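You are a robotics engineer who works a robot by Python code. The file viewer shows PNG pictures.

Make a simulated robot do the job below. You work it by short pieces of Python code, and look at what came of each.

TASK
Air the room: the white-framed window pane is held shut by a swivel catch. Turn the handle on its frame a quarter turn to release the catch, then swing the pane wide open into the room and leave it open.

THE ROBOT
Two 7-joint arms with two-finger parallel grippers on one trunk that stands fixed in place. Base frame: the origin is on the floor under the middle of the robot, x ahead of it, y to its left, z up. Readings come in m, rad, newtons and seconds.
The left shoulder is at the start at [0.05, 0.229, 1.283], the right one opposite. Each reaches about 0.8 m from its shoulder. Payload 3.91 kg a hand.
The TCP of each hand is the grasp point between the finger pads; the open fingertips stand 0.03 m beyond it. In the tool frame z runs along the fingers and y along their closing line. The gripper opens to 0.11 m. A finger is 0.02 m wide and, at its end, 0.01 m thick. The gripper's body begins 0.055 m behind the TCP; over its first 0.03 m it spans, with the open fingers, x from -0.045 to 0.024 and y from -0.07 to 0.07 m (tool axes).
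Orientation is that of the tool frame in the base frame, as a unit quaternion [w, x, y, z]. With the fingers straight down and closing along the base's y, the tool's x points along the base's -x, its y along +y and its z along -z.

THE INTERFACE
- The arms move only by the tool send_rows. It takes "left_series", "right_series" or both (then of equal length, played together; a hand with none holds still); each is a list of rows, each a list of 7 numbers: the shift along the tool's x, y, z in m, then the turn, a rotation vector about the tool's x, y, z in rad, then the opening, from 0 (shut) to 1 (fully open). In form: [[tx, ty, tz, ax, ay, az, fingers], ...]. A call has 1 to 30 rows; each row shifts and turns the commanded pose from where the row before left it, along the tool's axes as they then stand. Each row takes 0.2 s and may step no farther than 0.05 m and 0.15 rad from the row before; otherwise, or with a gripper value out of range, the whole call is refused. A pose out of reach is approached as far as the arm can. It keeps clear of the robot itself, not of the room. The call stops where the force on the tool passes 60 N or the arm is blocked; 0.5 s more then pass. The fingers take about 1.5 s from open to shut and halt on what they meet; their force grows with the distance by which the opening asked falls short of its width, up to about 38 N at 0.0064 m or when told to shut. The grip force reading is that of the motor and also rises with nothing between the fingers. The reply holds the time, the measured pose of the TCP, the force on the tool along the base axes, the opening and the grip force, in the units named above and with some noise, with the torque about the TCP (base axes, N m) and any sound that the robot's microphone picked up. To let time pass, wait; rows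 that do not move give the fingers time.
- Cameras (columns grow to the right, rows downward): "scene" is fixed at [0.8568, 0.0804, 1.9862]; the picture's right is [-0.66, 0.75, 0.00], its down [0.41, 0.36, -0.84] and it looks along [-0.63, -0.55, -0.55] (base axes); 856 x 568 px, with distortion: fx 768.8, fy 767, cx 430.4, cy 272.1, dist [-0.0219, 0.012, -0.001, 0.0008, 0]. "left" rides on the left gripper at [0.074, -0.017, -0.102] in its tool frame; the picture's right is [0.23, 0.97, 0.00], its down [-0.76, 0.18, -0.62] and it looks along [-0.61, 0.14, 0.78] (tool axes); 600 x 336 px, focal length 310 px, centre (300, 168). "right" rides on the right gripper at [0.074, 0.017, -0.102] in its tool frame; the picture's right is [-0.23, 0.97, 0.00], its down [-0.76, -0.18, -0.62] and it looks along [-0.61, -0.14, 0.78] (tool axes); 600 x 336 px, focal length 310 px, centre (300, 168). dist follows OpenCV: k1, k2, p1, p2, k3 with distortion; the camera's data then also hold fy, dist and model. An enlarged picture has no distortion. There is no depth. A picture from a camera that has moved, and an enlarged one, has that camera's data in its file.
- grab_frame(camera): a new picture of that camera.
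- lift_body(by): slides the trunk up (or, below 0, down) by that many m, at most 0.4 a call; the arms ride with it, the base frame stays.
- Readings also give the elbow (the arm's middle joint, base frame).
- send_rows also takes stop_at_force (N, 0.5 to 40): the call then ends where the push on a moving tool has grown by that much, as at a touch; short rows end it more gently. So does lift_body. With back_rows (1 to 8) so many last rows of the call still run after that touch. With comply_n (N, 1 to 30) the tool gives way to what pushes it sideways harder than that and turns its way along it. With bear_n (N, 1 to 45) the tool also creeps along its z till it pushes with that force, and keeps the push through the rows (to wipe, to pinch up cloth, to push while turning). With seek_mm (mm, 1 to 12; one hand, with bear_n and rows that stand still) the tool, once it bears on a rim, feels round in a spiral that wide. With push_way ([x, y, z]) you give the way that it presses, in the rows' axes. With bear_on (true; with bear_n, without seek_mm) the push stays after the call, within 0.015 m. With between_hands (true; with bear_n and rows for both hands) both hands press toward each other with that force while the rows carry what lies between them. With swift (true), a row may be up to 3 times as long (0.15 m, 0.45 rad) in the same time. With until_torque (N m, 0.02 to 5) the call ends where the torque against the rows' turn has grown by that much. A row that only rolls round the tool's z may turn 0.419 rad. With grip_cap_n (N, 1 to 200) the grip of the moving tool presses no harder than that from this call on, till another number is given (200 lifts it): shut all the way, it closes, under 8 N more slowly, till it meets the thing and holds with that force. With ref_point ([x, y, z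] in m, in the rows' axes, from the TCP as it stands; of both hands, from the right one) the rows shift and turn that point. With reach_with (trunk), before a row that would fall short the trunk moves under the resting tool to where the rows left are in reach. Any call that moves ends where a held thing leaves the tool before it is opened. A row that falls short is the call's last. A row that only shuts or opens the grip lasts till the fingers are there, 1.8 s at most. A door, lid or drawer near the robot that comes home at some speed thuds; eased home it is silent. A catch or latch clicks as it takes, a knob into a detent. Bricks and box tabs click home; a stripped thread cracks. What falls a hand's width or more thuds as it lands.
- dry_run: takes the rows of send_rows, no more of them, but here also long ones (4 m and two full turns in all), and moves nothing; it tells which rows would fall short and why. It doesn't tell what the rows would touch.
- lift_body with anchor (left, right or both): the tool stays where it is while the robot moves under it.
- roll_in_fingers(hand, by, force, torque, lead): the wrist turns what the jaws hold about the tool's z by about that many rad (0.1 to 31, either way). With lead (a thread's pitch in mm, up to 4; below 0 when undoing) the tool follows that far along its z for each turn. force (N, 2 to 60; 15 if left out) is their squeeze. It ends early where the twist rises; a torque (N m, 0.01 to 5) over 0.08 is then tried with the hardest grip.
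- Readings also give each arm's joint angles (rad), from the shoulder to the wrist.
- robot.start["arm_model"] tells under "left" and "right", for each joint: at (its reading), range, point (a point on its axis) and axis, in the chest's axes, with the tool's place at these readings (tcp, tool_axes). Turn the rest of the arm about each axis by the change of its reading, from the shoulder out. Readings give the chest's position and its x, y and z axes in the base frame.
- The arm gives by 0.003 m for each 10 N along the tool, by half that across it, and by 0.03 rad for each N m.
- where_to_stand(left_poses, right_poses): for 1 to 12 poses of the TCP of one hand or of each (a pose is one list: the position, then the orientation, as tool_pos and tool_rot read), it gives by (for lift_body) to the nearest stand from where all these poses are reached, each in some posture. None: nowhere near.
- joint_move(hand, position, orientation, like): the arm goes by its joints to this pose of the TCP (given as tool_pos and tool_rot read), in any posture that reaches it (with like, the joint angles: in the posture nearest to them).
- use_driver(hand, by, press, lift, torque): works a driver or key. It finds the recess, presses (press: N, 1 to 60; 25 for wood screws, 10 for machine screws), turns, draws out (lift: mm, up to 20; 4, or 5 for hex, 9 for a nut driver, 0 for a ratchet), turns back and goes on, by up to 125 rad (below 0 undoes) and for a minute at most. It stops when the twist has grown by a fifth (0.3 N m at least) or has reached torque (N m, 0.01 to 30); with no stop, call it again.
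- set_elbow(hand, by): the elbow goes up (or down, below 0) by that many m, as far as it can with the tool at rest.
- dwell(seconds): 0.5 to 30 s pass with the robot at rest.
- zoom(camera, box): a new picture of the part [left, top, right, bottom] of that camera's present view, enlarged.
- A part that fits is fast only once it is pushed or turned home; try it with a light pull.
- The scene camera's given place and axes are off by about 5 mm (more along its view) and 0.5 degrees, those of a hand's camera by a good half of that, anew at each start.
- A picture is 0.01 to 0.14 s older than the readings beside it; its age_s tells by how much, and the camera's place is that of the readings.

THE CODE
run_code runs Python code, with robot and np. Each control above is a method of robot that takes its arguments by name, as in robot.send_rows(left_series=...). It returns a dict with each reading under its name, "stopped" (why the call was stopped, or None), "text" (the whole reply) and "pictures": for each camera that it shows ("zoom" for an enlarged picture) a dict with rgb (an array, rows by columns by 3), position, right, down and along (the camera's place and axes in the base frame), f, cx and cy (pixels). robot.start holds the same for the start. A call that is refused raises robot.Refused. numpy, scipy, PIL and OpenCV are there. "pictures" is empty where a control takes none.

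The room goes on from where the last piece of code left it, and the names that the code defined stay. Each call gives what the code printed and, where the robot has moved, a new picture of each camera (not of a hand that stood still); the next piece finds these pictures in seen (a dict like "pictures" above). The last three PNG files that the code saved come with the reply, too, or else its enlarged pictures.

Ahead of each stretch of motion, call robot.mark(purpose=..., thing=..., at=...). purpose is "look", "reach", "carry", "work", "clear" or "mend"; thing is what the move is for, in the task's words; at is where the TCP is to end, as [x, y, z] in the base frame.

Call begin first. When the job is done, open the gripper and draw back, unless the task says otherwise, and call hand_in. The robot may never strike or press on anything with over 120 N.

Request:
begin()

```text
The code runs in /workdir/runs/start0.
time: 0.0
left_tool_pos: [0.2836, -0.0538, 1.5283]
left_tool_rot: [0.001, 0.001, 1.0, -0.001]
left_wrist_force: [-1.0, 0.3, -0.2]
left_wrist_torque: [0.01, 0.0, 0.0]
left_finger_gap: 0.1101
left_gripper_force: 0.0
left_joint angles: [2.841, -0.122, -1.974, 0.885, -0.253, 2.011, -2.091]
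left_elbow: [0.1473, 0.1701, 1.573]
right_tool_pos: [0.3051, -0.3704, 1.5293]
right_tool_rot: [0.0, -0.001, 1.0, 0.0]
right_wrist_force: [-0.6, 0.3, -0.1]
right_wrist_torque: [0.0, 0.02, -0.01]
right_finger_gap: 0.1097
right_gripper_force: 0.1
right_joint angles: [2.869, -0.265, 2.025, 1.215, 0.4, 2.011, 2.217]
right_elbow: [0.1365, -0.164, 1.5714]
trunk travel left (down, up): [-0.503, 0.0]
chest position: [0.0006, 0.0004, 1.283]
chest axes: [[1.0, 0.0, 0.0], [0.0, 1.0, 0.0], [0.0, 0.0, 1.0]]
at 0 s; pictures: scene, right, left
```

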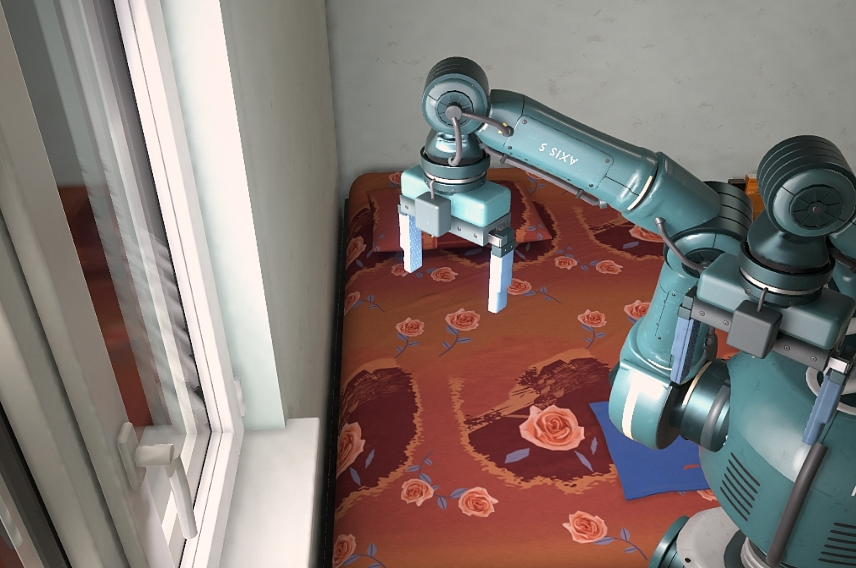

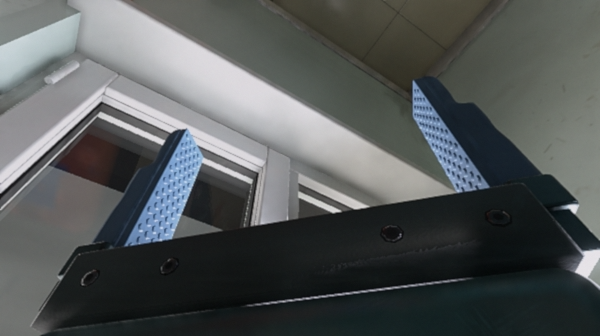

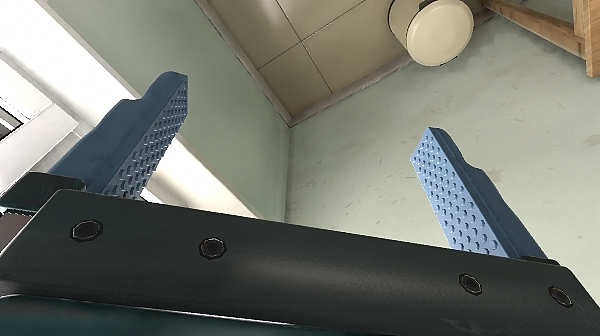

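```python
s=robot.start
print(s.keys())
for k,p in s['pictures'].items():
    print(k,{kk:(vv if kk!='rgb' else vv.shape) for kk,vv in p.items()})
print(s['arm_model'])
z=robot.zoom(camera='scene',box=[60,380,300,568])
print({kk:(vv if kk!='rgb' else vv.shape) for kk,vv in z['pictures']['zoom'].items()})
```

```text
dict_keys(['stopped', 'text', 'time', 'left_tool_pos', 'left_tool_rot', 'left_wrist_force', 'left_wrist_torque', 'left_finger_gap', 'left_gripper_force', 'left_joint angles', 'left_elbow', 'right_tool_pos', 'right_tool_rot', 'right_wrist_force', 'right_wrist_torque', 'right_finger_gap', 'right_gripper_force', 'right_joint angles', 'right_elbow', 'trunk travel left (down, up)', 'chest position', 'chest axes', 'pictures', 'arm_model'])
scene {'position': array([0.8568, 0.0804, 1.9862]), 'right': array([-0.6594,  0.7518,  0.    ]), 'down': array([ 0.4097,  0.3594, -0.8384]), 'along': array([-0.6303, -0.5529, -0.545 ]), 'f': 768.8, 'cx': 430.4, 'cy': 272.1, 'fy': 767.0, 'dist': array([-0.0219,  0.012 , -0.001 ,  0.0008,  0.    ]), 'model': 'radial', 'age_s': 0.03, 'rgb': (568, 856, 3)}
right {'position': array([ 0.231 , -0.3546,  1.6305]), 'right': array([0.2257, 0.9742, 0.    ]), 'down': array([ 0.7626, -0.1767,  0.6223]), 'along': array([ 0.6063, -0.1404, -0.7828]), 'f': 310.4, 'cx': 300.0, 'cy': 168.0, 'age_s': 0.034, 'rgb': (336, 600, 3)}
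left {'position': array([ 0.2096, -0.0686,  1.6301]), 'right': array([-0.2282,  0.9736, -0.0026]), 'down': array([0.7613, 0.1801, 0.623 ]), 'along': array([ 0.607 ,  0.1403, -0.7823]), 'f': 310.4, 'cx': 300.0, 'cy': 168.0, 'age_s': 0.021, 'rgb': (336, 600, 3)}
{'left': {'at': [2.84105, -0.12165, -1.97362, 0.88575, -0.2536, 2.00992, -2.09143], 'range': [[-1.15192, 2.96706], [-0.40143, 2.56563], [-2.56563, 2.56563], [0.03491, 2.51327], [-2.86234, 2.86234], [-2.00713, 2.00713], [-3.00197, 3.00197]], 'point': [[0.05, 0.1646, 0.0], [0.05, 0.229, 0.0], [0.0773, 0.2177, 0.0882], [0.1479, 0.1731, 0.2894], [0.1914, 0.1075, 0.348], [0.2833, -0.0524, 0.4352], [0.2833, -0.0525, 0.3802]], 'axis': [[0.0, -1.0, 0.0], [-0.9551, 0.0, 0.2961], [-0.2939, 0.1214, -0.9481], [0.8928, 0.3891, -0.2269], [-0.4503, 0.7839, -0.4274], [0.8671, 0.4981, -0.0001], [-0.0011, 0.0022, 1.0]], 'slides': [False, False, False, False, False, False, False], 'tcp': [0.2835, -0.0528, 0.2452], 'tool_axes': [[-1.0, -0.0007, -0.0011], [-0.0007, 1.0, -0.0022], [0.0011, -0.0022, -1.0]]}, 'right': {'at': [2.86967, -0.26546, 2.02493, 1.21457, 0.39951, 2.00992, 2.21692], 'range': [[-1.15192, 2.96706], [-0.40143, 2.56563], [-2.56563, 2.56563], [0.03491, 2.51327], [-2.86234, 2.86234], [-2.00713, 2.00713], [-3.00197, 3.00197]], 'point': [[0.05, -0.1646, 0.0], [0.05, -0.229, 0.0], [0.0741, -0.2046, 0.0864], [0.1401, -0.165, 0.2903], [0.1939, -0.2233, 0.3479], [0.3053, -0.3704, 0.435], [0.3053, -0.3705, 0.38]], 'axis': [[0.0, -1.0, 0.0], [0.9632, 0.0, -0.2686], [0.2592, 0.2623, 0.9295], [0.8347, 0.4233, -0.3522], [0.5458, -0.7212, 0.4266], [0.7975, 0.6033, -0.0005], [0.0006, -0.0015, -1.0]], 'slides': [False, False, False, False, False, False, False], 'tcp': [0.3054, -0.3707, 0.245], 'tool_axes': [[-1.0, -0.0015, -0.0006], [-0.0015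, 1.0, -0.0015], [0.0006, -0.0015, -1.0]]}}
{'position': array([0.8568, 0.0804, 1.9862]), 'right': array([-0.6594,  0.7518,  0.    ]), 'down': array([ 0.4097,  0.3594, -0.8384]), 'along': array([-0.6303, -0.5529, -0.545 ]), 'f': 2288.4, 'cx': 1178.5, 'cy': -322.5, 'age_s': 0.03, 'rgb': (569, 856, 3)}
at 0 s; pictures: 002_zoom.png
```

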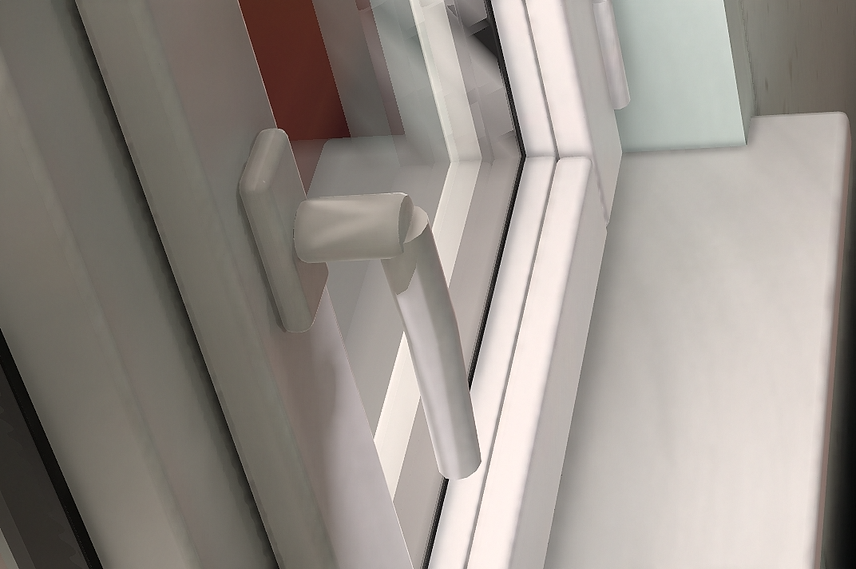

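```python
from PIL import Image
import cv2
P0=s['pictures']
for k in ['right','left','scene']:
    im=Image.fromarray(P0[k]['rgb'])
    im.resize((im.width*2,im.height*2),Image.LANCZOS).save(f'{k}0.png')
```

```text
at 0 s; pictures: right0.png, left0.png, scene0.png
```

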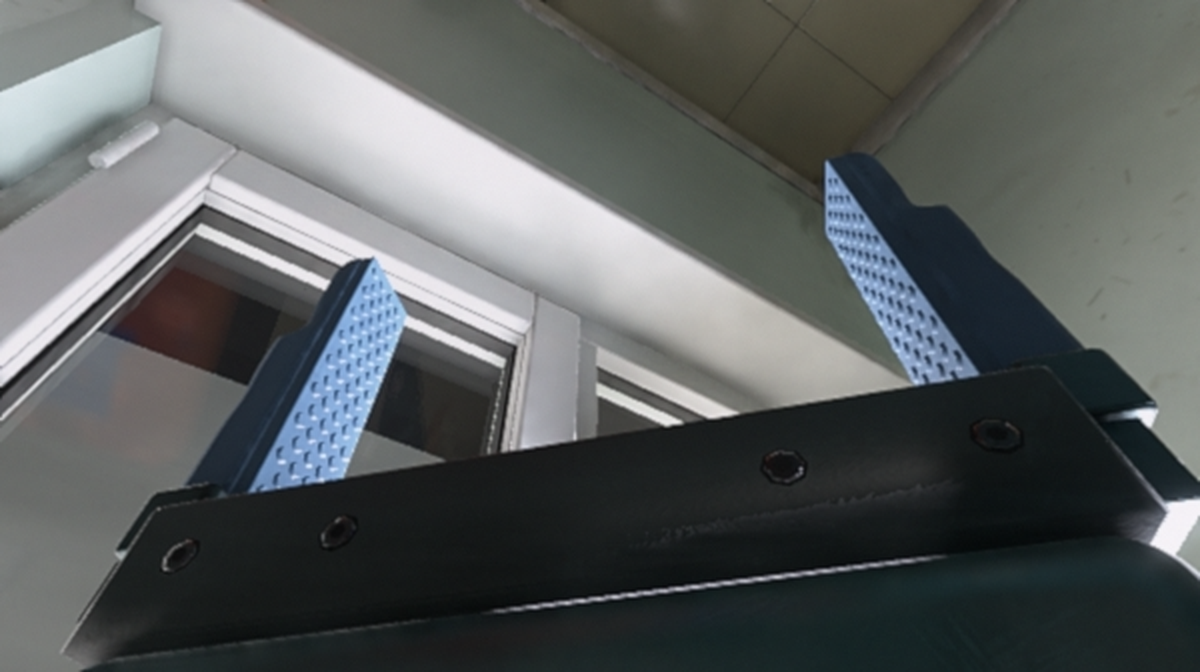

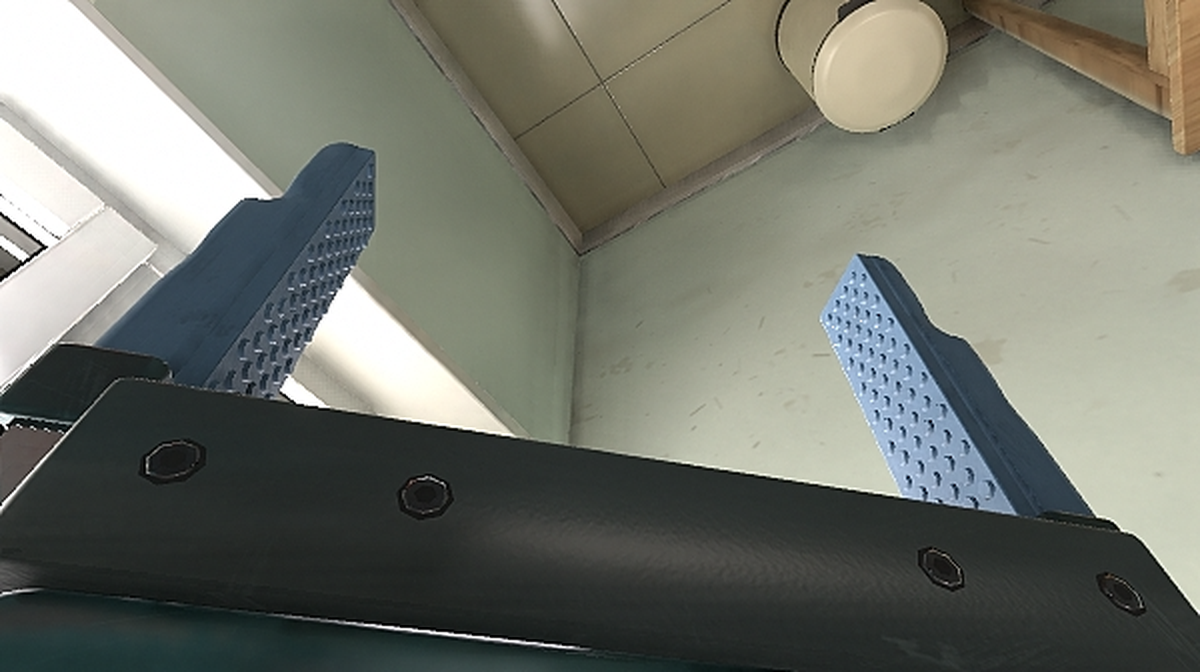

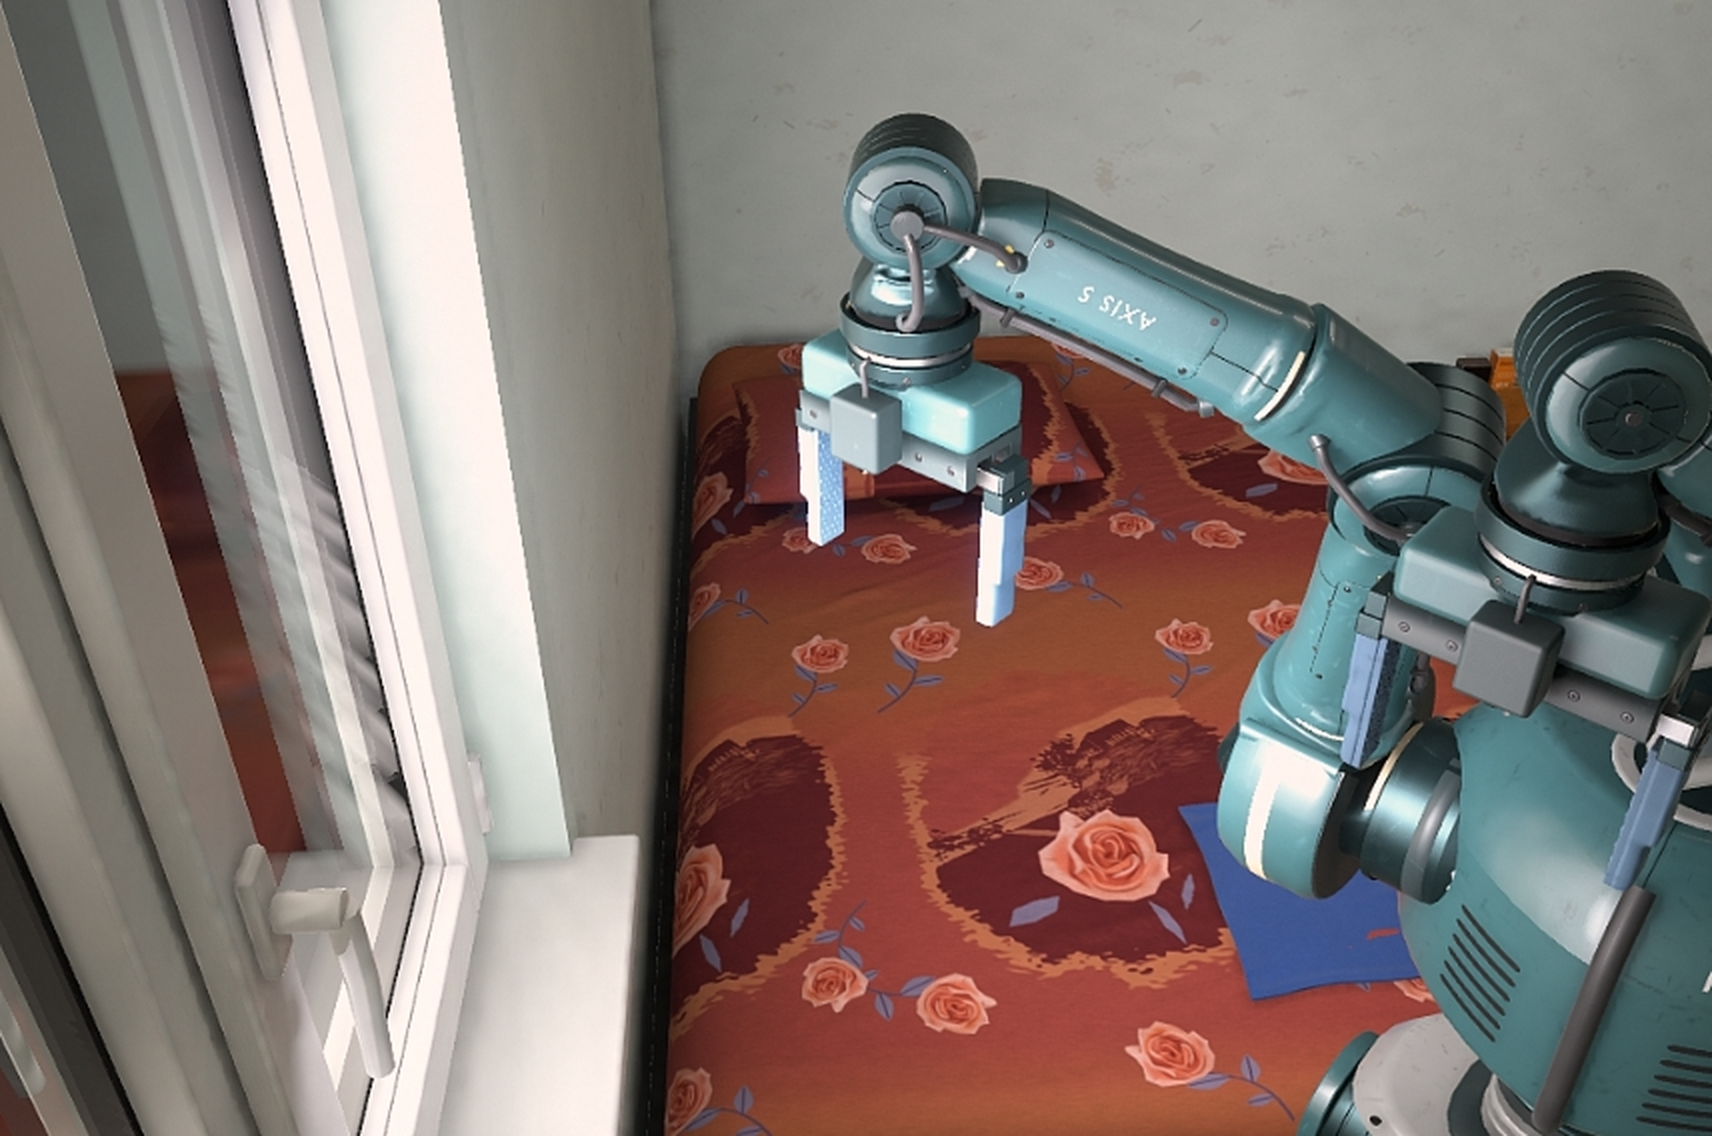

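```python
def ray(p,u,v):
    if 'dist' in p:
        K=np.array([[p['f'],0,p['cx']],[0,p['fy'],p['cy']],[0,0,1]])
        x,y=cv2.undistortPoints(np.array([[[u,v]]],float),K,np.array(p['dist']))[0,0]
    else:
        x=(u-p['cx'])/p['f'];y=(v-p['cy'])/p['f']
    d=p['along']+x*p['right']+y*p['down']
    return np.array(p['position']),d/np.linalg.norm(d)
def tri(*rs):
    A=np.zeros((3,3));b=np.zeros(3)
    for o,d in rs:
        M=np.eye(3)-np.outer(d,d);A+=M;b+=M@o
    X=np.linalg.solve(A,b)
    return X,[float(np.linalg.norm(np.cross(X-o,d))) for o,d in rs]
def proj(p,X):
    d=np.array(X)-p['position'];z=d@p['along']
    x=d@p['right']/z;y=d@p['down']/z
    if 'dist' in p:
        k1,k2,p1,p2,k3=p['dist'];r2=x*x+y*y;f=1+k1*r2+k2*r2*r2
        x,y=x*f+2*p1*x*y+p2*(r2+2*x*x),y*f+p1*(r2+2*y*y)+2*p2*x*y
    return np.array([p['cx']+p['f']*x,p['cy']+p.get('fy',p['f'])*y])
def hit(r,n,c):
    o,d=r;n=np.array(n);return o+d*(c-o@n)/(d@n)
np.set_printoptions(precision=4,suppress=True)
pts={'A':((570,855),(160,25)),'B':((480,905),(172,117)),'C':((422,864),(203,205)),'D':((487,832),(155,128)),'E':((475,758),(97,160)),'F':((486,860),(150,103))}
for k,(a,b) in pts.items():
    print(k,tri(ray(P0['scene'],a[0]/2,a[1]/2),ray(P0['right'],b[0]/2,b[1]/2)))
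for k,(a,b) in {'G':((580,317),(157,245)),'H':((537,294),(107,206)),'tile':((797,27),(603,82)),'t2':((893,100),(665,187)),'t3':((725,120),(514,138))}.items():
    print(k,tri(ray(P0['right'],a[0]/2,a[1]/2),ray(P0['left'],b[0]/2,b[1]/2)))
for uv in [(603,82),(665,187),(514,138),(553,0),(735,0),(582,232),(415,0),(820,105)]:
    print(uv,hit(ray(P0['left'],uv[0]/2,uv[1]/2),[0,0,1],0))
```

```text
A (array([ 0.2684, -0.7885,  0.9891]), [0.0009660729502356936, 0.0009660729502355782])
B (array([ 0.3478, -0.8348,  0.9672]), [0.0128884009363788, 0.012888400936378375])
C (array([ 0.411 , -0.7887,  1.0833]), [0.0004445226531619669, 0.00044452265316218177])
D (array([ 0.3395, -0.802 ,  1.06  ]), [0.000966449763442262, 0.0009664497634422549])
E (array([ 0.3368, -0.8035,  1.1405]), [0.00030730761934363724, 0.0003073076193434731])
F (array([ 0.3274, -0.8357,  0.9982]), [0.003491096490799815, 0.003491096490800025])
G (array([ 0.68  , -0.4842,  1.0061]), [0.000595296371398992, 0.0005952963713988185])
H (array([ 0.6364, -0.5266,  1.0069]), [0.0028680753664046582, 0.0028680753664047315])
tile (array([ 0.6999,  0.0499, -0.092 ]), [0.0014222550105099407, 0.001422255010509974])
t2 (array([ 0.9469,  0.2985, -0.0907]), [0.0017000761861140983, 0.0017000761861143817])
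t3 (array([ 0.8821, -0.1577, -0.0445]), [0.0031855521334042906, 0.0031855521334040416])
(603, 82) [0.6723 0.0435 0.    ]
(665, 187) [0.9098 0.2794 0.    ]
(514, 138) [ 0.8675 -0.1551  0.    ]
(553, 0) [ 0.5187 -0.1136  0.    ]
(735, 0) [0.4211 0.3019 0.    ]
(582, 232) [1.1033 0.082  0.    ]
(415, 0) [ 0.5928 -0.429   0.    ]
(820, 105) [0.5996 0.6032 0.    ]
at 0 s; pictures: none, as the robot has not moved
```

```python
t=np.array([1,1,0])/2**.5;n=np.array([-1,1,0])/2**.5;ez=np.array([0,0,1.])
def W(X): return np.array([X@t,X@n,X[2]])
def B(u,w,z): return u*t+w*n+z*ez
Z=z['pictures']['zoom']
for name,uv in {'neckbase':(300,232),'neckend':(405,225),'tip':(460,470),'platetop':(268,135),'platebot':(298,328),'elbow':(413,240),'mid':(432,330)}.items():
    r=ray(Z,*uv)
    print(name,[W(hit(r,t,u)) for u in (0.10,0.11,0.12)])
z2=robot.zoom(camera='scene',box=[100,410,220,550])
z3=robot.zoom(camera='scene',box=[0,300,150,568])
z4=robot.zoom(camera='right',box=[0,0,320,240])
```

```text
neckbase [array([ 0.1   , -0.8088,  1.4095]), array([ 0.11  , -0.8041,  1.4197]), array([ 0.12  , -0.7995,  1.43  ])]
neckend [array([ 0.1   , -0.7738,  1.4104]), array([ 0.11  , -0.7698,  1.4206]), array([ 0.12  , -0.7658,  1.4309])]
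tip [array([ 0.1   , -0.7769,  1.2834]), array([ 0.11  , -0.7729,  1.2959]), array([ 0.12  , -0.7688,  1.3084])]
platetop [array([ 0.1   , -0.8098,  1.4543]), array([ 0.11  , -0.8052,  1.4638]), array([ 0.12  , -0.8005,  1.4732])]
platebot [array([ 0.1   , -0.819 ,  1.3629]), array([ 0.11  , -0.8142,  1.374 ]), array([ 0.12  , -0.8094,  1.3851])]
elbow [array([ 0.1   , -0.7724,  1.4031]), array([ 0.11  , -0.7685,  1.4135]), array([ 0.12  , -0.7645,  1.4238])]
mid [array([ 0.1   , -0.7739,  1.3585]), array([ 0.11  , -0.7699,  1.3697]), array([ 0.12  , -0.7659,  1.3808])]
at 0 s; pictures: 003_zoom.png, 004_zoom.png, 005_zoom.png
```

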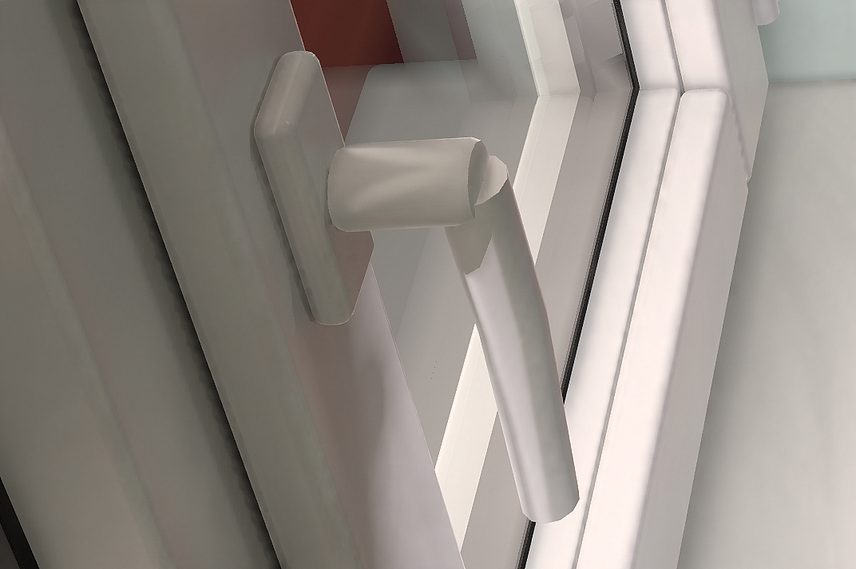

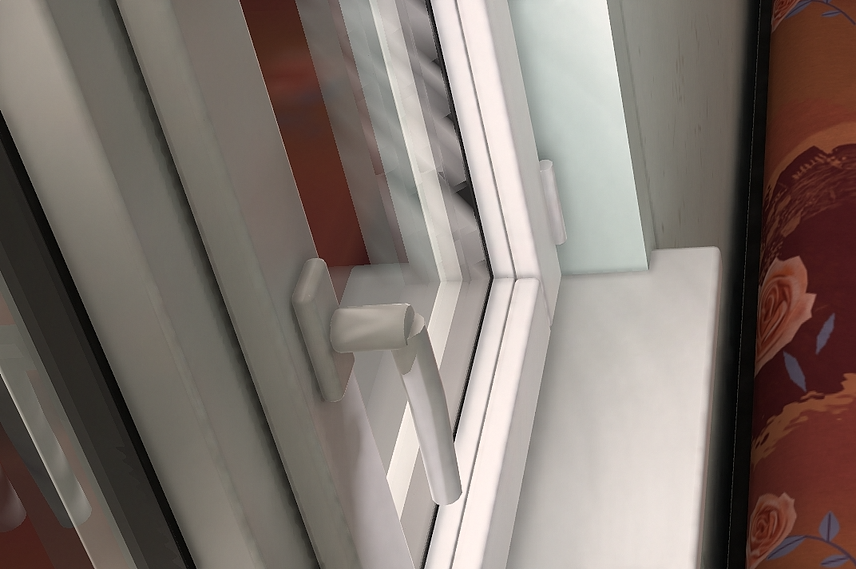

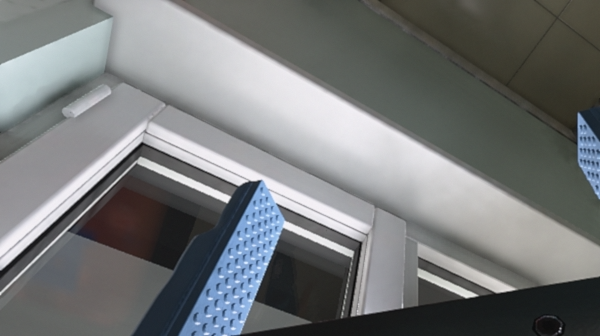

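```python
from scipy.spatial.transform import Rotation as Rot, Slerp
from scipy.optimize import least_squares
AM=s['arm_model']
def rodr(a,th):
    a=np.asarray(a,float);a=a/np.linalg.norm(a)
    K=np.array([[0,-a[2],a[1]],[a[2],0,-a[0]],[-a[1],a[0],0]])
    return np.eye(3)+np.sin(th)*K+(1-np.cos(th))*K@K
def fk(q,h=1.283,arm='right'):
    m=AM[arm];R=np.eye(3);p=np.zeros(3);pts=[];axs=[]
    for i in range(7):
        a=np.array(m['axis'][i]);c=np.array(m['point'][i])
        pts.append(R@c+p+[0,0,h]);axs.append(R@a)
        Ri=rodr(a,q[i]-m['at'][i])
        p=p+R@(c-Ri@c);R=R@Ri
    return R@np.array(m['tcp'])+p+[0,0,h],R@np.array(m['tool_axes']).T,np.array(pts),np.array(axs)
q0=np.array(s['right_joint angles'])
print(fk(q0)[:3])
print(fk(np.zeros(7)))
lo,hi=np.array(AM['right']['range']).T
print(robot.dry_run(right_series=[[0,0,0.1,0,0,0,1]]))
```

```text
(array([ 0.3055, -0.3706,  1.5277]), array([[-1.    , -0.0014, -0.0006],
       [-0.0014,  1.    ,  0.0004],
       [ 0.0006,  0.0005, -1.    ]]), array([[ 0.05  , -0.1646,  1.283 ],
       [ 0.05  , -0.229 ,  1.283 ],
       [ 0.0742, -0.2046,  1.3694],
       [ 0.1403, -0.1651,  1.5733],
       [ 0.1941, -0.2235,  1.6308],
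       [ 0.3056, -0.3707,  1.7177],
       [ 0.3055, -0.3707,  1.6627]]))
(array([ 0.0499, -0.2291,  0.483 ]), array([[-1.    , -0.    , -0.0001],
       [-0.    ,  1.    , -0.0002],
       [ 0.0001, -0.0002, -1.    ]]), array([[ 0.05  , -0.1646,  1.283 ],
       [ 0.05  , -0.229 ,  1.283 ],
       [ 0.05  , -0.229 ,  1.19  ],
       [ 0.07  , -0.229 ,  0.973 ],
       [ 0.05  , -0.229 ,  0.877 ],
       [ 0.0499, -0.2291,  0.673 ],
       [ 0.0499, -0.229 ,  0.618 ]]), array([[ 0.    , -1.    ,  0.    ],
       [-1.    ,  0.    ,  0.    ],
       [-0.    , -0.    , -1.    ],
       [ 0.    , -1.    ,  0.    ],
       [-0.0001, -0.0001, -1.    ],
       [ 0.    , -1.    ,  0.0001],
       [-0.0001, -0.0002, -1.    ]]))
{'stopped': None, 'text': "right hand would fall short: row 1 (row 1: the arm would meet the robot's body; short by 0.039 m and 0.0 rad; another posture of the arm reaches the last pose; with reach_with the robot looks for a place from which the rows are in reach)", 'right hand would fall short': "row 1 (row 1: the arm would meet the robot's body; short by 0.039 m and 0.0 rad; another posture of the arm reaches the last pose; with reach_with the robot looks for a place from which the rows are in reach)", 'pictures': {}}
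at 0 s; pictures: scene
```

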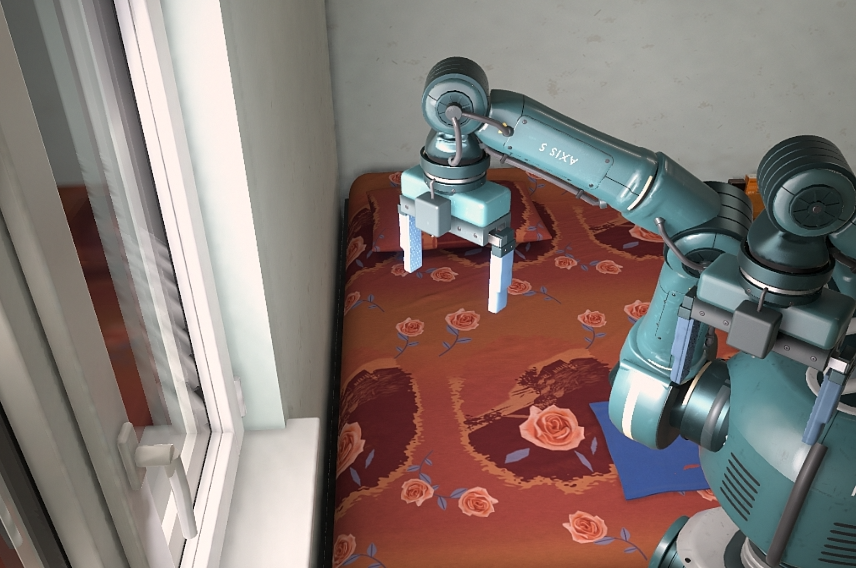

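```python
G=dict(H=B(-0.327,-0.807,0),ru=0.432,rm=0.033,zp=1.41,L=0.065)
def pose(al,th,phi,flip=1,back=0,G=G):
    r=t*np.cos(th)+n*np.sin(th);m=n*np.cos(th)-t*np.sin(th)
    piv=G['H']+G['ru']*r+G['rm']*m+G['zp']*ez
    d=-ez*np.cos(al)-r*np.sin(al)
    zt=-m*np.cos(phi)+d*np.sin(phi);xt=flip*(d*np.cos(phi)+m*np.sin(phi))
    return piv+G['L']*d-back*zt,np.c_[xt,np.cross(zt,xt),zt]
Ry=lambda a:rodr([0,-1,0],a);Rx=lambda a:rodr([-1,0,0],a);Rz=lambda a:rodr([0,0,-1],a)
T0=np.diag([-1.,1,-1])
wrap=lambda a:(a+np.pi)%(2*np.pi)-np.pi
def ik_all(p,R,h,psis):
    S=np.array([0.05,-0.229,h]);Wp=p-0.19*R[:,2];v=Wp-S;D=np.linalg.norm(v)
    a=np.array([0.02,0,-0.31]);b=np.array([-0.02,0,-0.30]);la=np.linalg.norm(a);lb=np.linalg.norm(b)
    c=(D*D-la*la-lb*lb)/(2*la*lb)
    if abs(c)>1: return []
    q4=np.arccos(c)+np.arctan2(.02,.31)+np.arctan2(.02,.30)
    w0=a+Ry(q4)@b;e1=w0/D;e2=a-(a@e1)*e1;e2/=np.linalg.norm(e2)
    F0=np.c_[e1,e2,np.cross(e1,e2)]
    f1=v/D;ref=np.array([0,-1.,0])*0.5+np.array([0,0,-1.]);g=ref-(ref@f1)*f1;g/=np.linalg.norm(g);g2=np.cross(f1,g)
    out=[]
    for ps in psis:
        f2=g*np.cos(ps)+g2*np.sin(ps)
        Rs=np.c_[f1,f2,np.cross(f1,f2)]@F0.T
        e=-Rot.from_matrix(Rs).as_euler('YXZ')
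        Rw=(Rs@Ry(q4)).T@R@T0.T
        f=-Rot.from_matrix(Rw).as_euler('ZYZ')
        for ee in (e,wrap(np.array([e[0]+np.pi,np.pi-e[1],e[2]+np.pi]))):
            for ff in (f,wrap(np.array([f[0]+np.pi,-f[1],f[2]+np.pi]))):
                q=np.r_[ee,q4,ff]
                mg=min((q-lo).min(),(hi-q).min())
                if mg>0: out.append((ps,q,S+Rs@a,Wp,mg))
    return out
def pane_dist(X,th):
    r=t*np.cos(th)+n*np.sin(th);m=n*np.cos(th)-t*np.sin(th)
    d=X-G['H'];l=np.stack([d@r,d@m,d@ez],-1)
    return np.linalg.norm(l-np.clip(l,[0,-0.08,1.0],[0.467,-0.013,1.85]),axis=-1)
def arm_clear(S,E,Wp,th):
    X=np.r_[np.linspace(S,E,8),np.linspace(E,Wp,8)]
    return pane_dist(X,th).min()
import warnings;warnings.filterwarnings('ignore')
rad=np.radians;deg=np.degrees
psis=rad(np.arange(-180,180,10))
o=ik_all(*pose(0,0,0.3),1.1,psis);print(fk(o[0][1],1.1)[:2],pose(0,0,0.3))
for phi in (0,30):
  for h in (1.283,1.15,1.05,0.95,0.88):
    print('phi',phi,'h',h)
    for al,th in [(0,0),(90,0),(90,20),(90,40),(90,50),(90,60),(90,70),(90,80),(90,90)]:
        o=ik_all(*pose(rad(al),rad(th),rad(phi)),h,psis)
        o=[x for x in o if arm_clear(np.array([0.05,-0.229,h]),x[2],x[3],rad(th))>0.08]
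        print('  ',al,th,sorted(set(int(round(deg(x[0]))) for x in o)))
```

```text
(array([ 0.6216, -0.473 ,  1.345 ]), array([[-0.209 ,  0.707 ,  0.6756],
       [ 0.209 ,  0.7072, -0.6754],
       [-0.9553,  0.    , -0.2956]])) (array([ 0.6215, -0.4731,  1.345 ]), array([[-0.209 ,  0.7071,  0.6755],
       [ 0.209 ,  0.7071, -0.6755],
       [-0.9553,  0.    , -0.2955]]))
phi 0 h 1.283
   0 0 [-110, -100, -90, -80, -70, -60, -50, -40, -30, -20, -10, 0, 10, 20, 30, 40, 50, 60, 70, 80, 160, 170]
   90 0 [-180, -120, -110, -100, -90, -80, -70, -60, -50, -40, -30, -20, -10, 0, 10, 20, 30, 40, 50, 60, 70, 80, 90, 150, 160, 170]
   90 20 [-180, -110, -100, -90, -80, -70, -60, -50, -40, -30, -20, -10, 0, 10, 20, 30, 40, 50, 60, 70, 80, 170]
   90 40 [-90, -80, -70, -60, -50, -40, -30, -20, -10, 0, 10, 20, 30, 140, 150, 160, 170]
   90 50 [-70, -60, -50, -40, -30, -20, -10, 0, 10, 20, 30, 160, 170]
   90 60 [-60, -50, -40, -30, -20, -10, 0, 10, 20]
   90 70 [-50, -40, -30, -20, -10, 0, 10]
   90 80 [-70, -60, -50, -40, -30, -20, -10]
   90 90 [-110, -100, -90, -80, -70, -60, -50, -40, -30]
phi 0 h 1.15
   0 0 [-180, -110, -100, -90, -80, -70, -60, -50, -40, -30, -20, -10, 0, 10, 20, 30, 40, 50, 60, 70, 80, 90, 150, 160, 170]
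   90 0 [-180, -110, -100, -90, -80, -70, -60, -50, -40, -30, -20, -10, 0, 10, 20, 30, 40, 50, 60, 70, 80, 90, 100, 110, 120, 130, 140, 150, 160, 170]
   90 20 [-100, -90, -80, -70, -60, -50, -40, -30, -20, -10, 0, 10, 20, 30, 40, 50, 60, 70, 80, 90, 100]
   90 40 [-80, -70, -60, -50, -40, -30, -20, -10, 0, 10, 20, 30, 130, 140]
   90 50 [-70, -60, -50, -40, -30, -20, -10, 0, 10, 20, 30, 160]
   90 60 [-70, -60, -50, -40, -30, -20, -10, 0, 10, 20, 30]
   90 70 [-70, -60, -50, -40, -30, -20, -10, 0, 10, 20]
   90 80 [-80, -70, -60, -50, -40, -30, -20, -10]
   90 90 [-90, -80, -70, -60, -50, -40]
phi 0 h 1.05
   0 0 [-180, -100, -90, -80, -70, -60, -50, -40, -30, -20, -10, 0, 10, 20, 30, 40, 50, 60, 70, 80, 90, 100, 110, 120, 130, 140, 150, 160, 170]
   90 0 [-180, -170, -90, -80, -70, -60, -50, -40, -30, -20, -10, 0, 10, 20, 30, 40, 50, 60, 70, 80, 90, 100, 110, 120, 130, 140, 150, 160, 170]
   90 20 [-90, -80, -70, -60, -50, -40, -30, -20, -10, 0, 10, 20, 30, 40, 50, 60, 70, 80, 90, 100, 110, 120, 170]
   90 40 [-80, -70, -60, -50, -40, -30, -20, -10, 0, 10, 20, 30, 120, 130, 140, 150, 160]
   90 50 [-70, -60, -50, -40, -30, -20, -10, 0, 10, 20, 30, 150, 160]
   90 60 [-70, -60, -50, -40, -30, -20, -10, 0, 10, 20, 30]
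   90 70 [-70, -60, -50, -40, -30, -20, -10, 0, 10, 20, 30]
   90 80 [-90, -80, -70, -60, -50, -40, -30, -20, -10]
   90 90 []
phi 0 h 0.95
   0 0 [-180, -100, -90, -80, -70, -60, -50, -40, -30, -20, -10, 0, 10, 20, 30, 40, 50, 60, 70, 80, 90, 100, 110, 120, 130, 140, 150, 160, 170]
   90 0 []
   90 20 [-180, -80, -70, -60, -50, -40, -30, -20, -10, 0, 10, 20, 30, 40, 50, 60, 70, 80, 90, 100, 110, 120, 130, 140, 150, 160, 170]
   90 40 [-70, -60, -50, -40, -30, -20, -10, 0, 10, 20, 30, 40, 50, 60, 90, 100, 110, 120, 130, 140, 150, 160]
   90 50 [-70, -60, -50, -40, -30, -20, -10, 0, 10, 20, 30, 40, 140, 150, 160]
   90 60 [-70, -60, -50, -40, -30, -20, -10, 0, 10, 20, 30, 40]
   90 70 [-70, -60, -50, -40, -30, -20, -10, 0, 10, 20, 30]
   90 80 []
   90 90 []
phi 0 h 0.88
   0 0 []
   90 0 []
   90 20 [-180, -170, -160, -80, -70, -60, -50, -40, -30, -20, -10, 0, 10, 20, 30, 40, 50, 60, 70, 80, 90, 100, 110, 120, 130, 140, 150, 160, 170]
   90 40 [-60, -50, -40, -30, -20, -10, 0, 10, 20, 30, 40, 50, 60, 70, 80, 90, 100, 110, 120, 130, 140, 150, 160]
   90 50 [-60, -50, -40, -30, -20, -10, 0, 10, 20, 30, 40, 50, 60, 70, 80, 90, 100, 110, 120, 130, 140, 150]
   90 60 [-60, -50, -40, -30, -20, -10, 0, 10, 20, 30, 40, 50, 60, 70, 80, 90, 100, 110, 120, 130]
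   90 70 []
   90 80 []
   90 90 []
phi 30 h 1.283
   0 0 [-180, -110, -100, -90, -80, -70, -60, -50, -40, -30, -20, -10, 0, 10, 20, 30, 40, 50, 60, 70, 80, 90, 100, 110, 140, 150, 160, 170]
   90 0 [-110, -100, -90, -80, -70, -60, -50, -40, -30, -20, -10, 0, 10, 20, 30, 40, 50, 60, 70, 80, 90, 140, 150, 160, 170]
   90 20 [-110, -100, -90, -80, -70, -60, -50, -40, -30, -20, -10, 0, 10, 20, 30, 40, 50, 60]
   90 40 []
   90 50 []
   90 60 []
   90 70 [-50, -40, -30, -20, -10, 0, 10, 20]
   90 80 [-50, -40, -30, -20, -10]
   90 90 [-50, -40, -30, -20]
phi 30 h 1.15
   0 0 [-180, -100, -90, -80, -70, -60, -50, -40, -30, -20, -10, 0, 10, 20, 30, 40, 50, 60, 70, 80, 90, 100, 110, 120, 130, 140, 150, 160, 170]
   90 0 [-180, -100, -90, -80, -70, -60, -50, -40, -30, -20, -10, 0, 10, 20, 30, 40, 50, 60, 70, 80, 90, 100, 110, 120, 130, 140, 150, 160, 170]
   90 20 [-100, -90, -80, -70, -60, -50, -40, -30, -20, -10, 0, 10, 20, 30, 40, 50, 60, 70]
   90 40 [-90, -80, -70, -60, -50, -40, -30, -20, -10, 70, 80, 90]
   90 50 [-70, -60, -50, -40, -30, -20, -10, 0, 110, 120]
   90 60 [-60, -50, -40, -30, -20, -10, 0, 10, 20, 140, 150, 160]
   90 70 [-50, -40, -30, -20, -10, 0, 10, 20, 160]
   90 80 [-50, -40, -30, -20, -10, 0]
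   90 90 [-60, -50, -40, -30, -20]
phi 30 h 1.05
   0 0 []
   90 0 [-180, -100, -90, -80, -70, -60, -50, -40, -30, -20, -10, 0, 10, 20, 30, 40, 50, 60, 70, 80, 90, 100, 110, 120, 130, 140, 150, 160, 170]
   90 20 [-90, -80, -70, -60, -50, -40, -30, -20, -10, 0, 10, 20, 30, 40, 50, 60, 70, 80, 90]
   90 40 [-80, -70, -60, -50, -40, -30, -20, -10, 0, 70, 80, 90, 100]
   90 50 [-70, -60, -50, -40, -30, -20, -10, 0, 10, 110, 120, 130]
   90 60 [-60, -50, -40, -30, -20, -10, 0, 10, 20, 140, 150, 160]
   90 70 [-50, -40, -30, -20, -10, 0, 10, 20, 160]
   90 80 [-60, -50, -40, -30, -20, -10, 0]
   90 90 [-70, -60, -50, -40, -30, -20]
phi 30 h 0.95
   0 0 []
   90 0 []
   90 20 [-180, -170, -90, -80, -70, -60, -50, -40, -30, -20, -10, 0, 10, 20, 30, 40, 50, 60, 70, 80, 90, 100, 110, 120, 130, 140, 150, 160, 170]
   90 40 [-70, -60, -50, -40, -30, -20, -10, 0, 10, 20, 30, 40, 50, 60, 70, 80, 90, 100, 110, 120]
   90 50 [-60, -50, -40, -30, -20, -10, 0, 10, 20, 90, 100, 110, 120, 130, 140, 150]
   90 60 [-60, -50, -40, -30, -20, -10, 0, 10, 20, 30, 130, 140, 150, 160]
   90 70 [-50, -40, -30, -20, -10, 0, 10, 20, 30, 150]
   90 80 [-60, -50, -40, -30, -20, -10, 0]
   90 90 []
phi 30 h 0.88
   0 0 []
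   90 0 []
   90 20 []
   90 40 [-50, -40, -30, -20, -10, 0, 10, 20, 30, 40, 50, 60, 70, 80, 90, 100, 110, 120, 130, 140, 150, 160]
   90 50 [-50, -40, -30, -20, -10, 0, 10, 20, 30, 40, 50, 60, 70, 80, 90, 100, 110, 120, 130, 140, 150, 160]
   90 60 [-40, -30, -20, -10, 0, 10, 20, 30, 40, 50, 60, 100, 110, 120, 130, 140, 150]
   90 70 [-40, -30, -20, -10, 0, 10, 20, 30, 40, 50, 120]
   90 80 []
   90 90 []
at 0 s; pictures: none, as the robot has not moved
```

```python
np.set_printoptions(precision=3,suppress=True,linewidth=200)
for phi,h in ((0,1.283),(0,1.15),(15,1.12),(25,1.1)):
    print('phi',phi,'h',h)
    for al,th in [(0,0),(90,0),(90,20),(90,40),(90,50),(90,60),(90,70),(90,80),(90,90)]:
        o=ik_all(*pose(rad(al),rad(th),rad(phi)),h,rad([-50,-30,-10]))
        for x in o:
            print('  ',al,th,int(round(deg(x[0]))),x[1],'E',x[2],'W',x[3],'clr %.3f'%arm_clear(np.array([0.05,-0.229,h]),x[2],x[3],rad(th)),'mg %.2f'%x[4])
```

```text
-0.482  1.805  1.102] E [-0.102 -0.497  1.158] W [-0.108 -0.661  1.41 ] clr 0.087 mg 0.20
   90 90 -10 [ 1.482  1.933  0.067  1.082  2.405 -1.91  -1.885] E [-0.059 -0.518  1.15 ] W [-0.108 -0.661  1.41 ] clr 0.053 mg 0.10
   90 90 -10 [ 1.482  1.933  0.067  1.082 -0.737  1.91   1.257] E [-0.059 -0.518  1.15 ] W [-0.108 -0.661  1.41 ] clr 0.053 mg 0.10
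phi 25 h 1.1
   0 0 -50 [ 2.171  0.651 -1.51   0.885  0.765 -1.47   0.797] E [ 0.263 -0.401  1.247] W [ 0.5   -0.351  1.425] clr 0.218 mg 0.54
   0 0 -50 [ 2.171  0.651 -1.51   0.885 -2.376  1.47  -2.345] E [ 0.263 -0.401  1.247] W [ 0.5   -0.351  1.425] clr 0.218 mg 0.49
   0 0 -50 [-0.971  2.49   1.631  0.885  0.765 -1.47   0.797] E [ 0.263 -0.401  1.247] W [ 0.5   -0.351  1.425] clr 0.218 mg 0.08
   0 0 -50 [-0.971  2.49   1.631  0.885 -2.376  1.47  -2.345] E [ 0.263 -0.401  1.247] W [ 0.5   -0.351  1.425] clr 0.218 mg 0.08
   0 0 -30 [ 1.996  0.612 -1.09   0.885  0.457 -1.556  0.673] E [ 0.287 -0.393  1.217] W [ 0.5   -0.351  1.425] clr 0.218 mg 0.45
   0 0 -30 [ 1.996  0.612 -1.09   0.885 -2.684  1.556 -2.469] E [ 0.287 -0.393  1.217] W [ 0.5   -0.351  1.425] clr 0.218 mg 0.18
   0 0 -30 [-1.146  2.53   2.052  0.885  0.457 -1.556  0.673] E [ 0.287 -0.393  1.217] W [ 0.5   -0.351  1.425] clr 0.218 mg 0.01
   0 0 -30 [-1.146  2.53   2.052  0.885 -2.684  1.556 -2.469] E [ 0.287 -0.393  1.217] W [ 0.5   -0.351  1.425] clr 0.218 mg 0.01
   0 0 -10 [ 1.861  0.52  -0.7    0.885  0.141 -1.601  0.528] E [ 0.31  -0.372  1.193] W [ 0.5   -0.351  1.425] clr 0.218 mg 0.41
   90 0 -50 [ 2.125  0.641 -1.483  0.903  0.129 -1.545 -0.602] E [ 0.271 -0.398  1.238] W [ 0.511 -0.34   1.41 ] clr 0.218 mg 0.46
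   90 0 -50 [-1.017  2.501  1.659  0.903  0.129 -1.545 -0.602] E [ 0.271 -0.398  1.238] W [ 0.511 -0.34   1.41 ] clr 0.218 mg 0.06
   90 0 -30 [ 1.949  0.597 -1.065  0.903 -0.18  -1.541 -0.756] E [ 0.294 -0.389  1.207] W [ 0.511 -0.34   1.41 ] clr 0.218 mg 0.47
   90 0 -10 [ 1.815  0.501 -0.679  0.903 -0.486 -1.49  -0.902] E [ 0.316 -0.367  1.182] W [ 0.511 -0.34   1.41 ] clr 0.218 mg 0.52
   90 0 -10 [ 1.815  0.501 -0.679  0.903  2.656  1.49   2.24 ] E [ 0.316 -0.367  1.182] W [ 0.511 -0.34   1.41 ] clr 0.218 mg 0.21
   90 20 -50 [ 2.444  1.016 -1.649  1.695  0.522 -1.692 -0.581] E [ 0.167 -0.482  1.237] W [ 0.342 -0.31   1.41 ] clr 0.218 mg 0.31
   90 20 -50 [ 2.444  1.016 -1.649  1.695 -2.619  1.692  2.561] E [ 0.167 -0.482  1.237] W [ 0.342 -0.31   1.41 ] clr 0.218 mg 0.24
   90 20 -50 [-0.698  2.125  1.493  1.695  0.522 -1.692 -0.581] E [ 0.167 -0.482  1.237] W [ 0.342 -0.31   1.41 ] clr 0.218 mg 0.31
   90 20 -50 [-0.698  2.125  1.493  1.695 -2.619  1.692  2.561] E [ 0.167 -0.482  1.237] W [ 0.342 -0.31   1.41 ] clr 0.218 mg 0.24
   90 20 -30 [ 1.988  0.956 -1.03   1.695  0.252 -1.793 -0.83 ] E [ 0.222 -0.472  1.188] W [ 0.342 -0.31   1.41 ] clr 0.218 mg 0.21
   90 20 -10 [ 1.703  0.776 -0.574  1.695 -0.04  -1.821 -1.101] E [ 0.275 -0.438  1.147] W [ 0.342 -0.31   1.41 ] clr 0.218 mg 0.19
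   90 40 -50 [ 0.516  2.026  0.49   2.048  1.141 -1.351 -0.583] E [-0.006 -0.503  1.235] W [ 0.174 -0.338  1.41 ] clr 0.218 mg 0.46
   90 40 -50 [ 0.516  2.026  0.49   2.048 -2.001  1.351  2.558] E [-0.006 -0.503  1.235] W [ 0.174 -0.338  1.41 ] clr 0.218 mg 0.44
   90 40 -30 [-0.147  1.833  1.307  2.048  0.978 -1.615 -0.731] E [ 0.07  -0.523  1.197] W [ 0.174 -0.338  1.41 ] clr 0.218 mg 0.39
   90 40 -30 [-0.147  1.833  1.307  2.048 -2.163  1.615  2.41 ] E [ 0.07  -0.523  1.197] W [ 0.174 -0.338  1.41 ] clr 0.218 mg 0.39
   90 40 -10 [ 2.038  1.214 -0.727  2.048  0.771 -1.848 -0.927] E [ 0.151 -0.515  1.168] W [ 0.174 -0.338  1.41 ] clr 0.218 mg 0.16
   90 40 -10 [ 2.038  1.214 -0.727  2.048 -2.37   1.848  2.215] E [ 0.151 -0.515  1.168] W [ 0.174 -0.338  1.41 ] clr 0.218 mg 0.16
   90 40 -10 [-1.103  1.927  2.414  2.048  0.771 -1.848 -0.927] E [ 0.151 -0.515  1.168] W [ 0.174 -0.338  1.41 ] clr 0.218 mg 0.05
   90 40 -10 [-1.103  1.927  2.414  2.048 -2.37   1.848  2.215] E [ 0.151 -0.515  1.168] W [ 0.174 -0.338  1.41 ] clr 0.218 mg 0.05
   90 50 -50 [ 1.057  2.2    0.018  2.072  1.531 -1.059 -0.809] E [-0.099 -0.479  1.207] W [ 0.096 -0.374  1.41 ] clr 0.218 mg 0.37
   90 50 -50 [ 1.057  2.2    0.018  2.072 -1.61   1.059  2.332] E [-0.099 -0.479  1.207] W [ 0.096 -0.374  1.41 ] clr 0.218 mg 0.37
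   90 50 -30 [ 0.959  1.908  0.292  2.072  1.373 -1.361 -0.848] E [-0.027 -0.52   1.178] W [ 0.096 -0.374  1.41 ] clr 0.218 mg 0.44
   90 50 -30 [ 0.959  1.908  0.292  2.072 -1.768  1.361  2.294] E [-0.027 -0.52   1.178] W [ 0.096 -0.374  1.41 ] clr 0.218 mg 0.44
   90 50 -10 [-0.098  1.697  1.518  2.072  1.207 -1.654 -0.932] E [ 0.057 -0.534  1.158] W [ 0.096 -0.374  1.41 ] clr 0.218 mg 0.35
   90 50 -10 [-0.098  1.697  1.518  2.072 -1.935  1.654  2.21 ] E [ 0.057 -0.534  1.158] W [ 0.096 -0.374  1.41 ] clr 0.218 mg 0.35
   90 60 -50 [ 1.325  2.362 -0.227  1.987  2.015 -0.924 -1.257] E [-0.156 -0.45   1.172] W [ 0.025 -0.423  1.41 ] clr 0.216 mg 0.20
   90 60 -50 [ 1.325  2.362 -0.227  1.987 -1.127  0.924  1.885] E [-0.156 -0.45   1.172] W [ 0.025 -0.423  1.41 ] clr 0.216 mg 0.20
   90 60 -30 [ 1.399  2.078 -0.089  1.987  1.777 -1.205 -1.149] E [-0.093 -0.501  1.145] W [ 0.025 -0.423  1.41 ] clr 0.216 mg 0.49
   90 60 -30 [ 1.399  2.078 -0.089  1.987 -1.365  1.205  1.992] E [-0.093 -0.501  1.145] W [ 0.025 -0.423  1.41 ] clr 0.216 mg 0.49
   90 60 -10 [ 1.386  1.79   0.123  1.987  1.584 -1.5   -1.116] E [-0.015 -0.531  1.132] W [ 0.025 -0.423  1.41 ] clr 0.202 mg 0.51
   90 60 -10 [ 1.386  1.79   0.123  1.987 -1.557  1.5    2.026] E [-0.015 -0.531  1.132] W [ 0.025 -0.423  1.41 ] clr 0.202 mg 0.51
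   90 70 -50 [ 1.44   2.435 -0.361  1.803  2.436 -1.031 -1.702] E [-0.177 -0.436  1.149] W [-0.036 -0.483  1.41 ] clr 0.178 mg 0.13
   90 70 -50 [ 1.44   2.435 -0.361  1.803 -0.706  1.031  1.44 ] E [-0.177 -0.436  1.149] W [-0.036 -0.483  1.41 ] clr 0.178 mg 0.13
   90 70 -30 [ 1.555  2.177 -0.224  1.803  2.138 -1.241 -1.501] E [-0.123 -0.486  1.122] W [-0.036 -0.483  1.41 ] clr 0.167 mg 0.39
   90 70 -30 [ 1.555  2.177 -0.224  1.803 -1.003  1.241  1.64 ] E [-0.123 -0.486  1.122] W [-0.036 -0.483  1.41 ] clr 0.167 mg 0.39
   90 70 -10 [ 1.645  1.911 -0.082  1.803  1.901 -1.491 -1.379] E [-0.053 -0.522  1.112] W [-0.036 -0.483  1.41 ] clr 0.146 mg 0.52
   90 70 -10 [ 1.645  1.911 -0.082  1.803 -1.241  1.491  1.763] E [-0.053 -0.522  1.112] W [-0.036 -0.483  1.41 ] clr 0.146 mg 0.52
   90 80 -50 [ 1.448  2.421 -0.42   1.527  2.688 -1.285 -1.99 ] E [-0.174 -0.44   1.146] W [-0.085 -0.553  1.41 ] clr 0.156 mg 0.14
   90 80 -50 [ 1.448  2.421 -0.42   1.527 -0.454  1.285  1.152] E [-0.174 -0.44   1.146] W [-0.085 -0.553  1.41 ] clr 0.156 mg 0.14
   90 80 -30 [ 1.563  2.197 -0.249  1.527  2.394 -1.424 -1.783] E [-0.128 -0.483  1.121] W [-0.085 -0.553  1.41 ] clr 0.131 mg 0.37
   90 80 -30 [ 1.563  2.197 -0.249  1.527 -0.748  1.424  1.358] E [-0.128 -0.483  1.121] W [-0.085 -0.553  1.41 ] clr 0.131 mg 0.37
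   90 80 -10 [ 1.637  1.963 -0.057  1.527  2.135 -1.612 -1.627] E [-0.068 -0.516  1.112] W [-0.085 -0.553  1.41 ] clr 0.102 mg 0.40
   90 80 -10 [ 1.637  1.963 -0.057  1.527 -1.006  1.612  1.514] E [-0.068 -0.516  1.112] W [-0.085 -0.553  1.41 ] clr 0.102 mg 0.40
   90 90 -50 [ 1.34   2.338 -0.388  1.136  2.828 -1.617 -2.165] E [-0.15  -0.457  1.166] W [-0.122 -0.631  1.41 ] clr 0.131 mg 0.03
   90 90 -50 [ 1.34   2.338 -0.388  1.136 -0.314  1.617  0.976] E [-0.15  -0.457  1.166] W [-0.122 -0.631  1.41 ] clr 0.131 mg 0.23
   90 90 -30 [ 1.419  2.161 -0.153  1.136  2.55  -1.701 -1.994] E [-0.115 -0.488  1.145] W [-0.122 -0.631  1.41 ] clr 0.099 mg 0.31
   90 90 -30 [ 1.419  2.161 -0.153  1.136 -0.592  1.701  1.148] E [-0.115 -0.488  1.145] W [-0.122 -0.631  1.41 ] clr 0.099 mg 0.31
   90 90 -10 [ 1.421  1.977  0.142  1.136  2.284 -1.827 -1.849] E [-0.071 -0.513  1.138] W [-0.122 -0.631  1.41 ] clr 0.063 mg 0.18
   90 90 -10 [ 1.421  1.977  0.142  1.136 -0.857  1.827  1.293] E [-0.071 -0.513  1.138] W [-0.122 -0.631  1.41 ] clr 0.063 mg 0.18
at 0 s; pictures: none, as the robot has not moved
```

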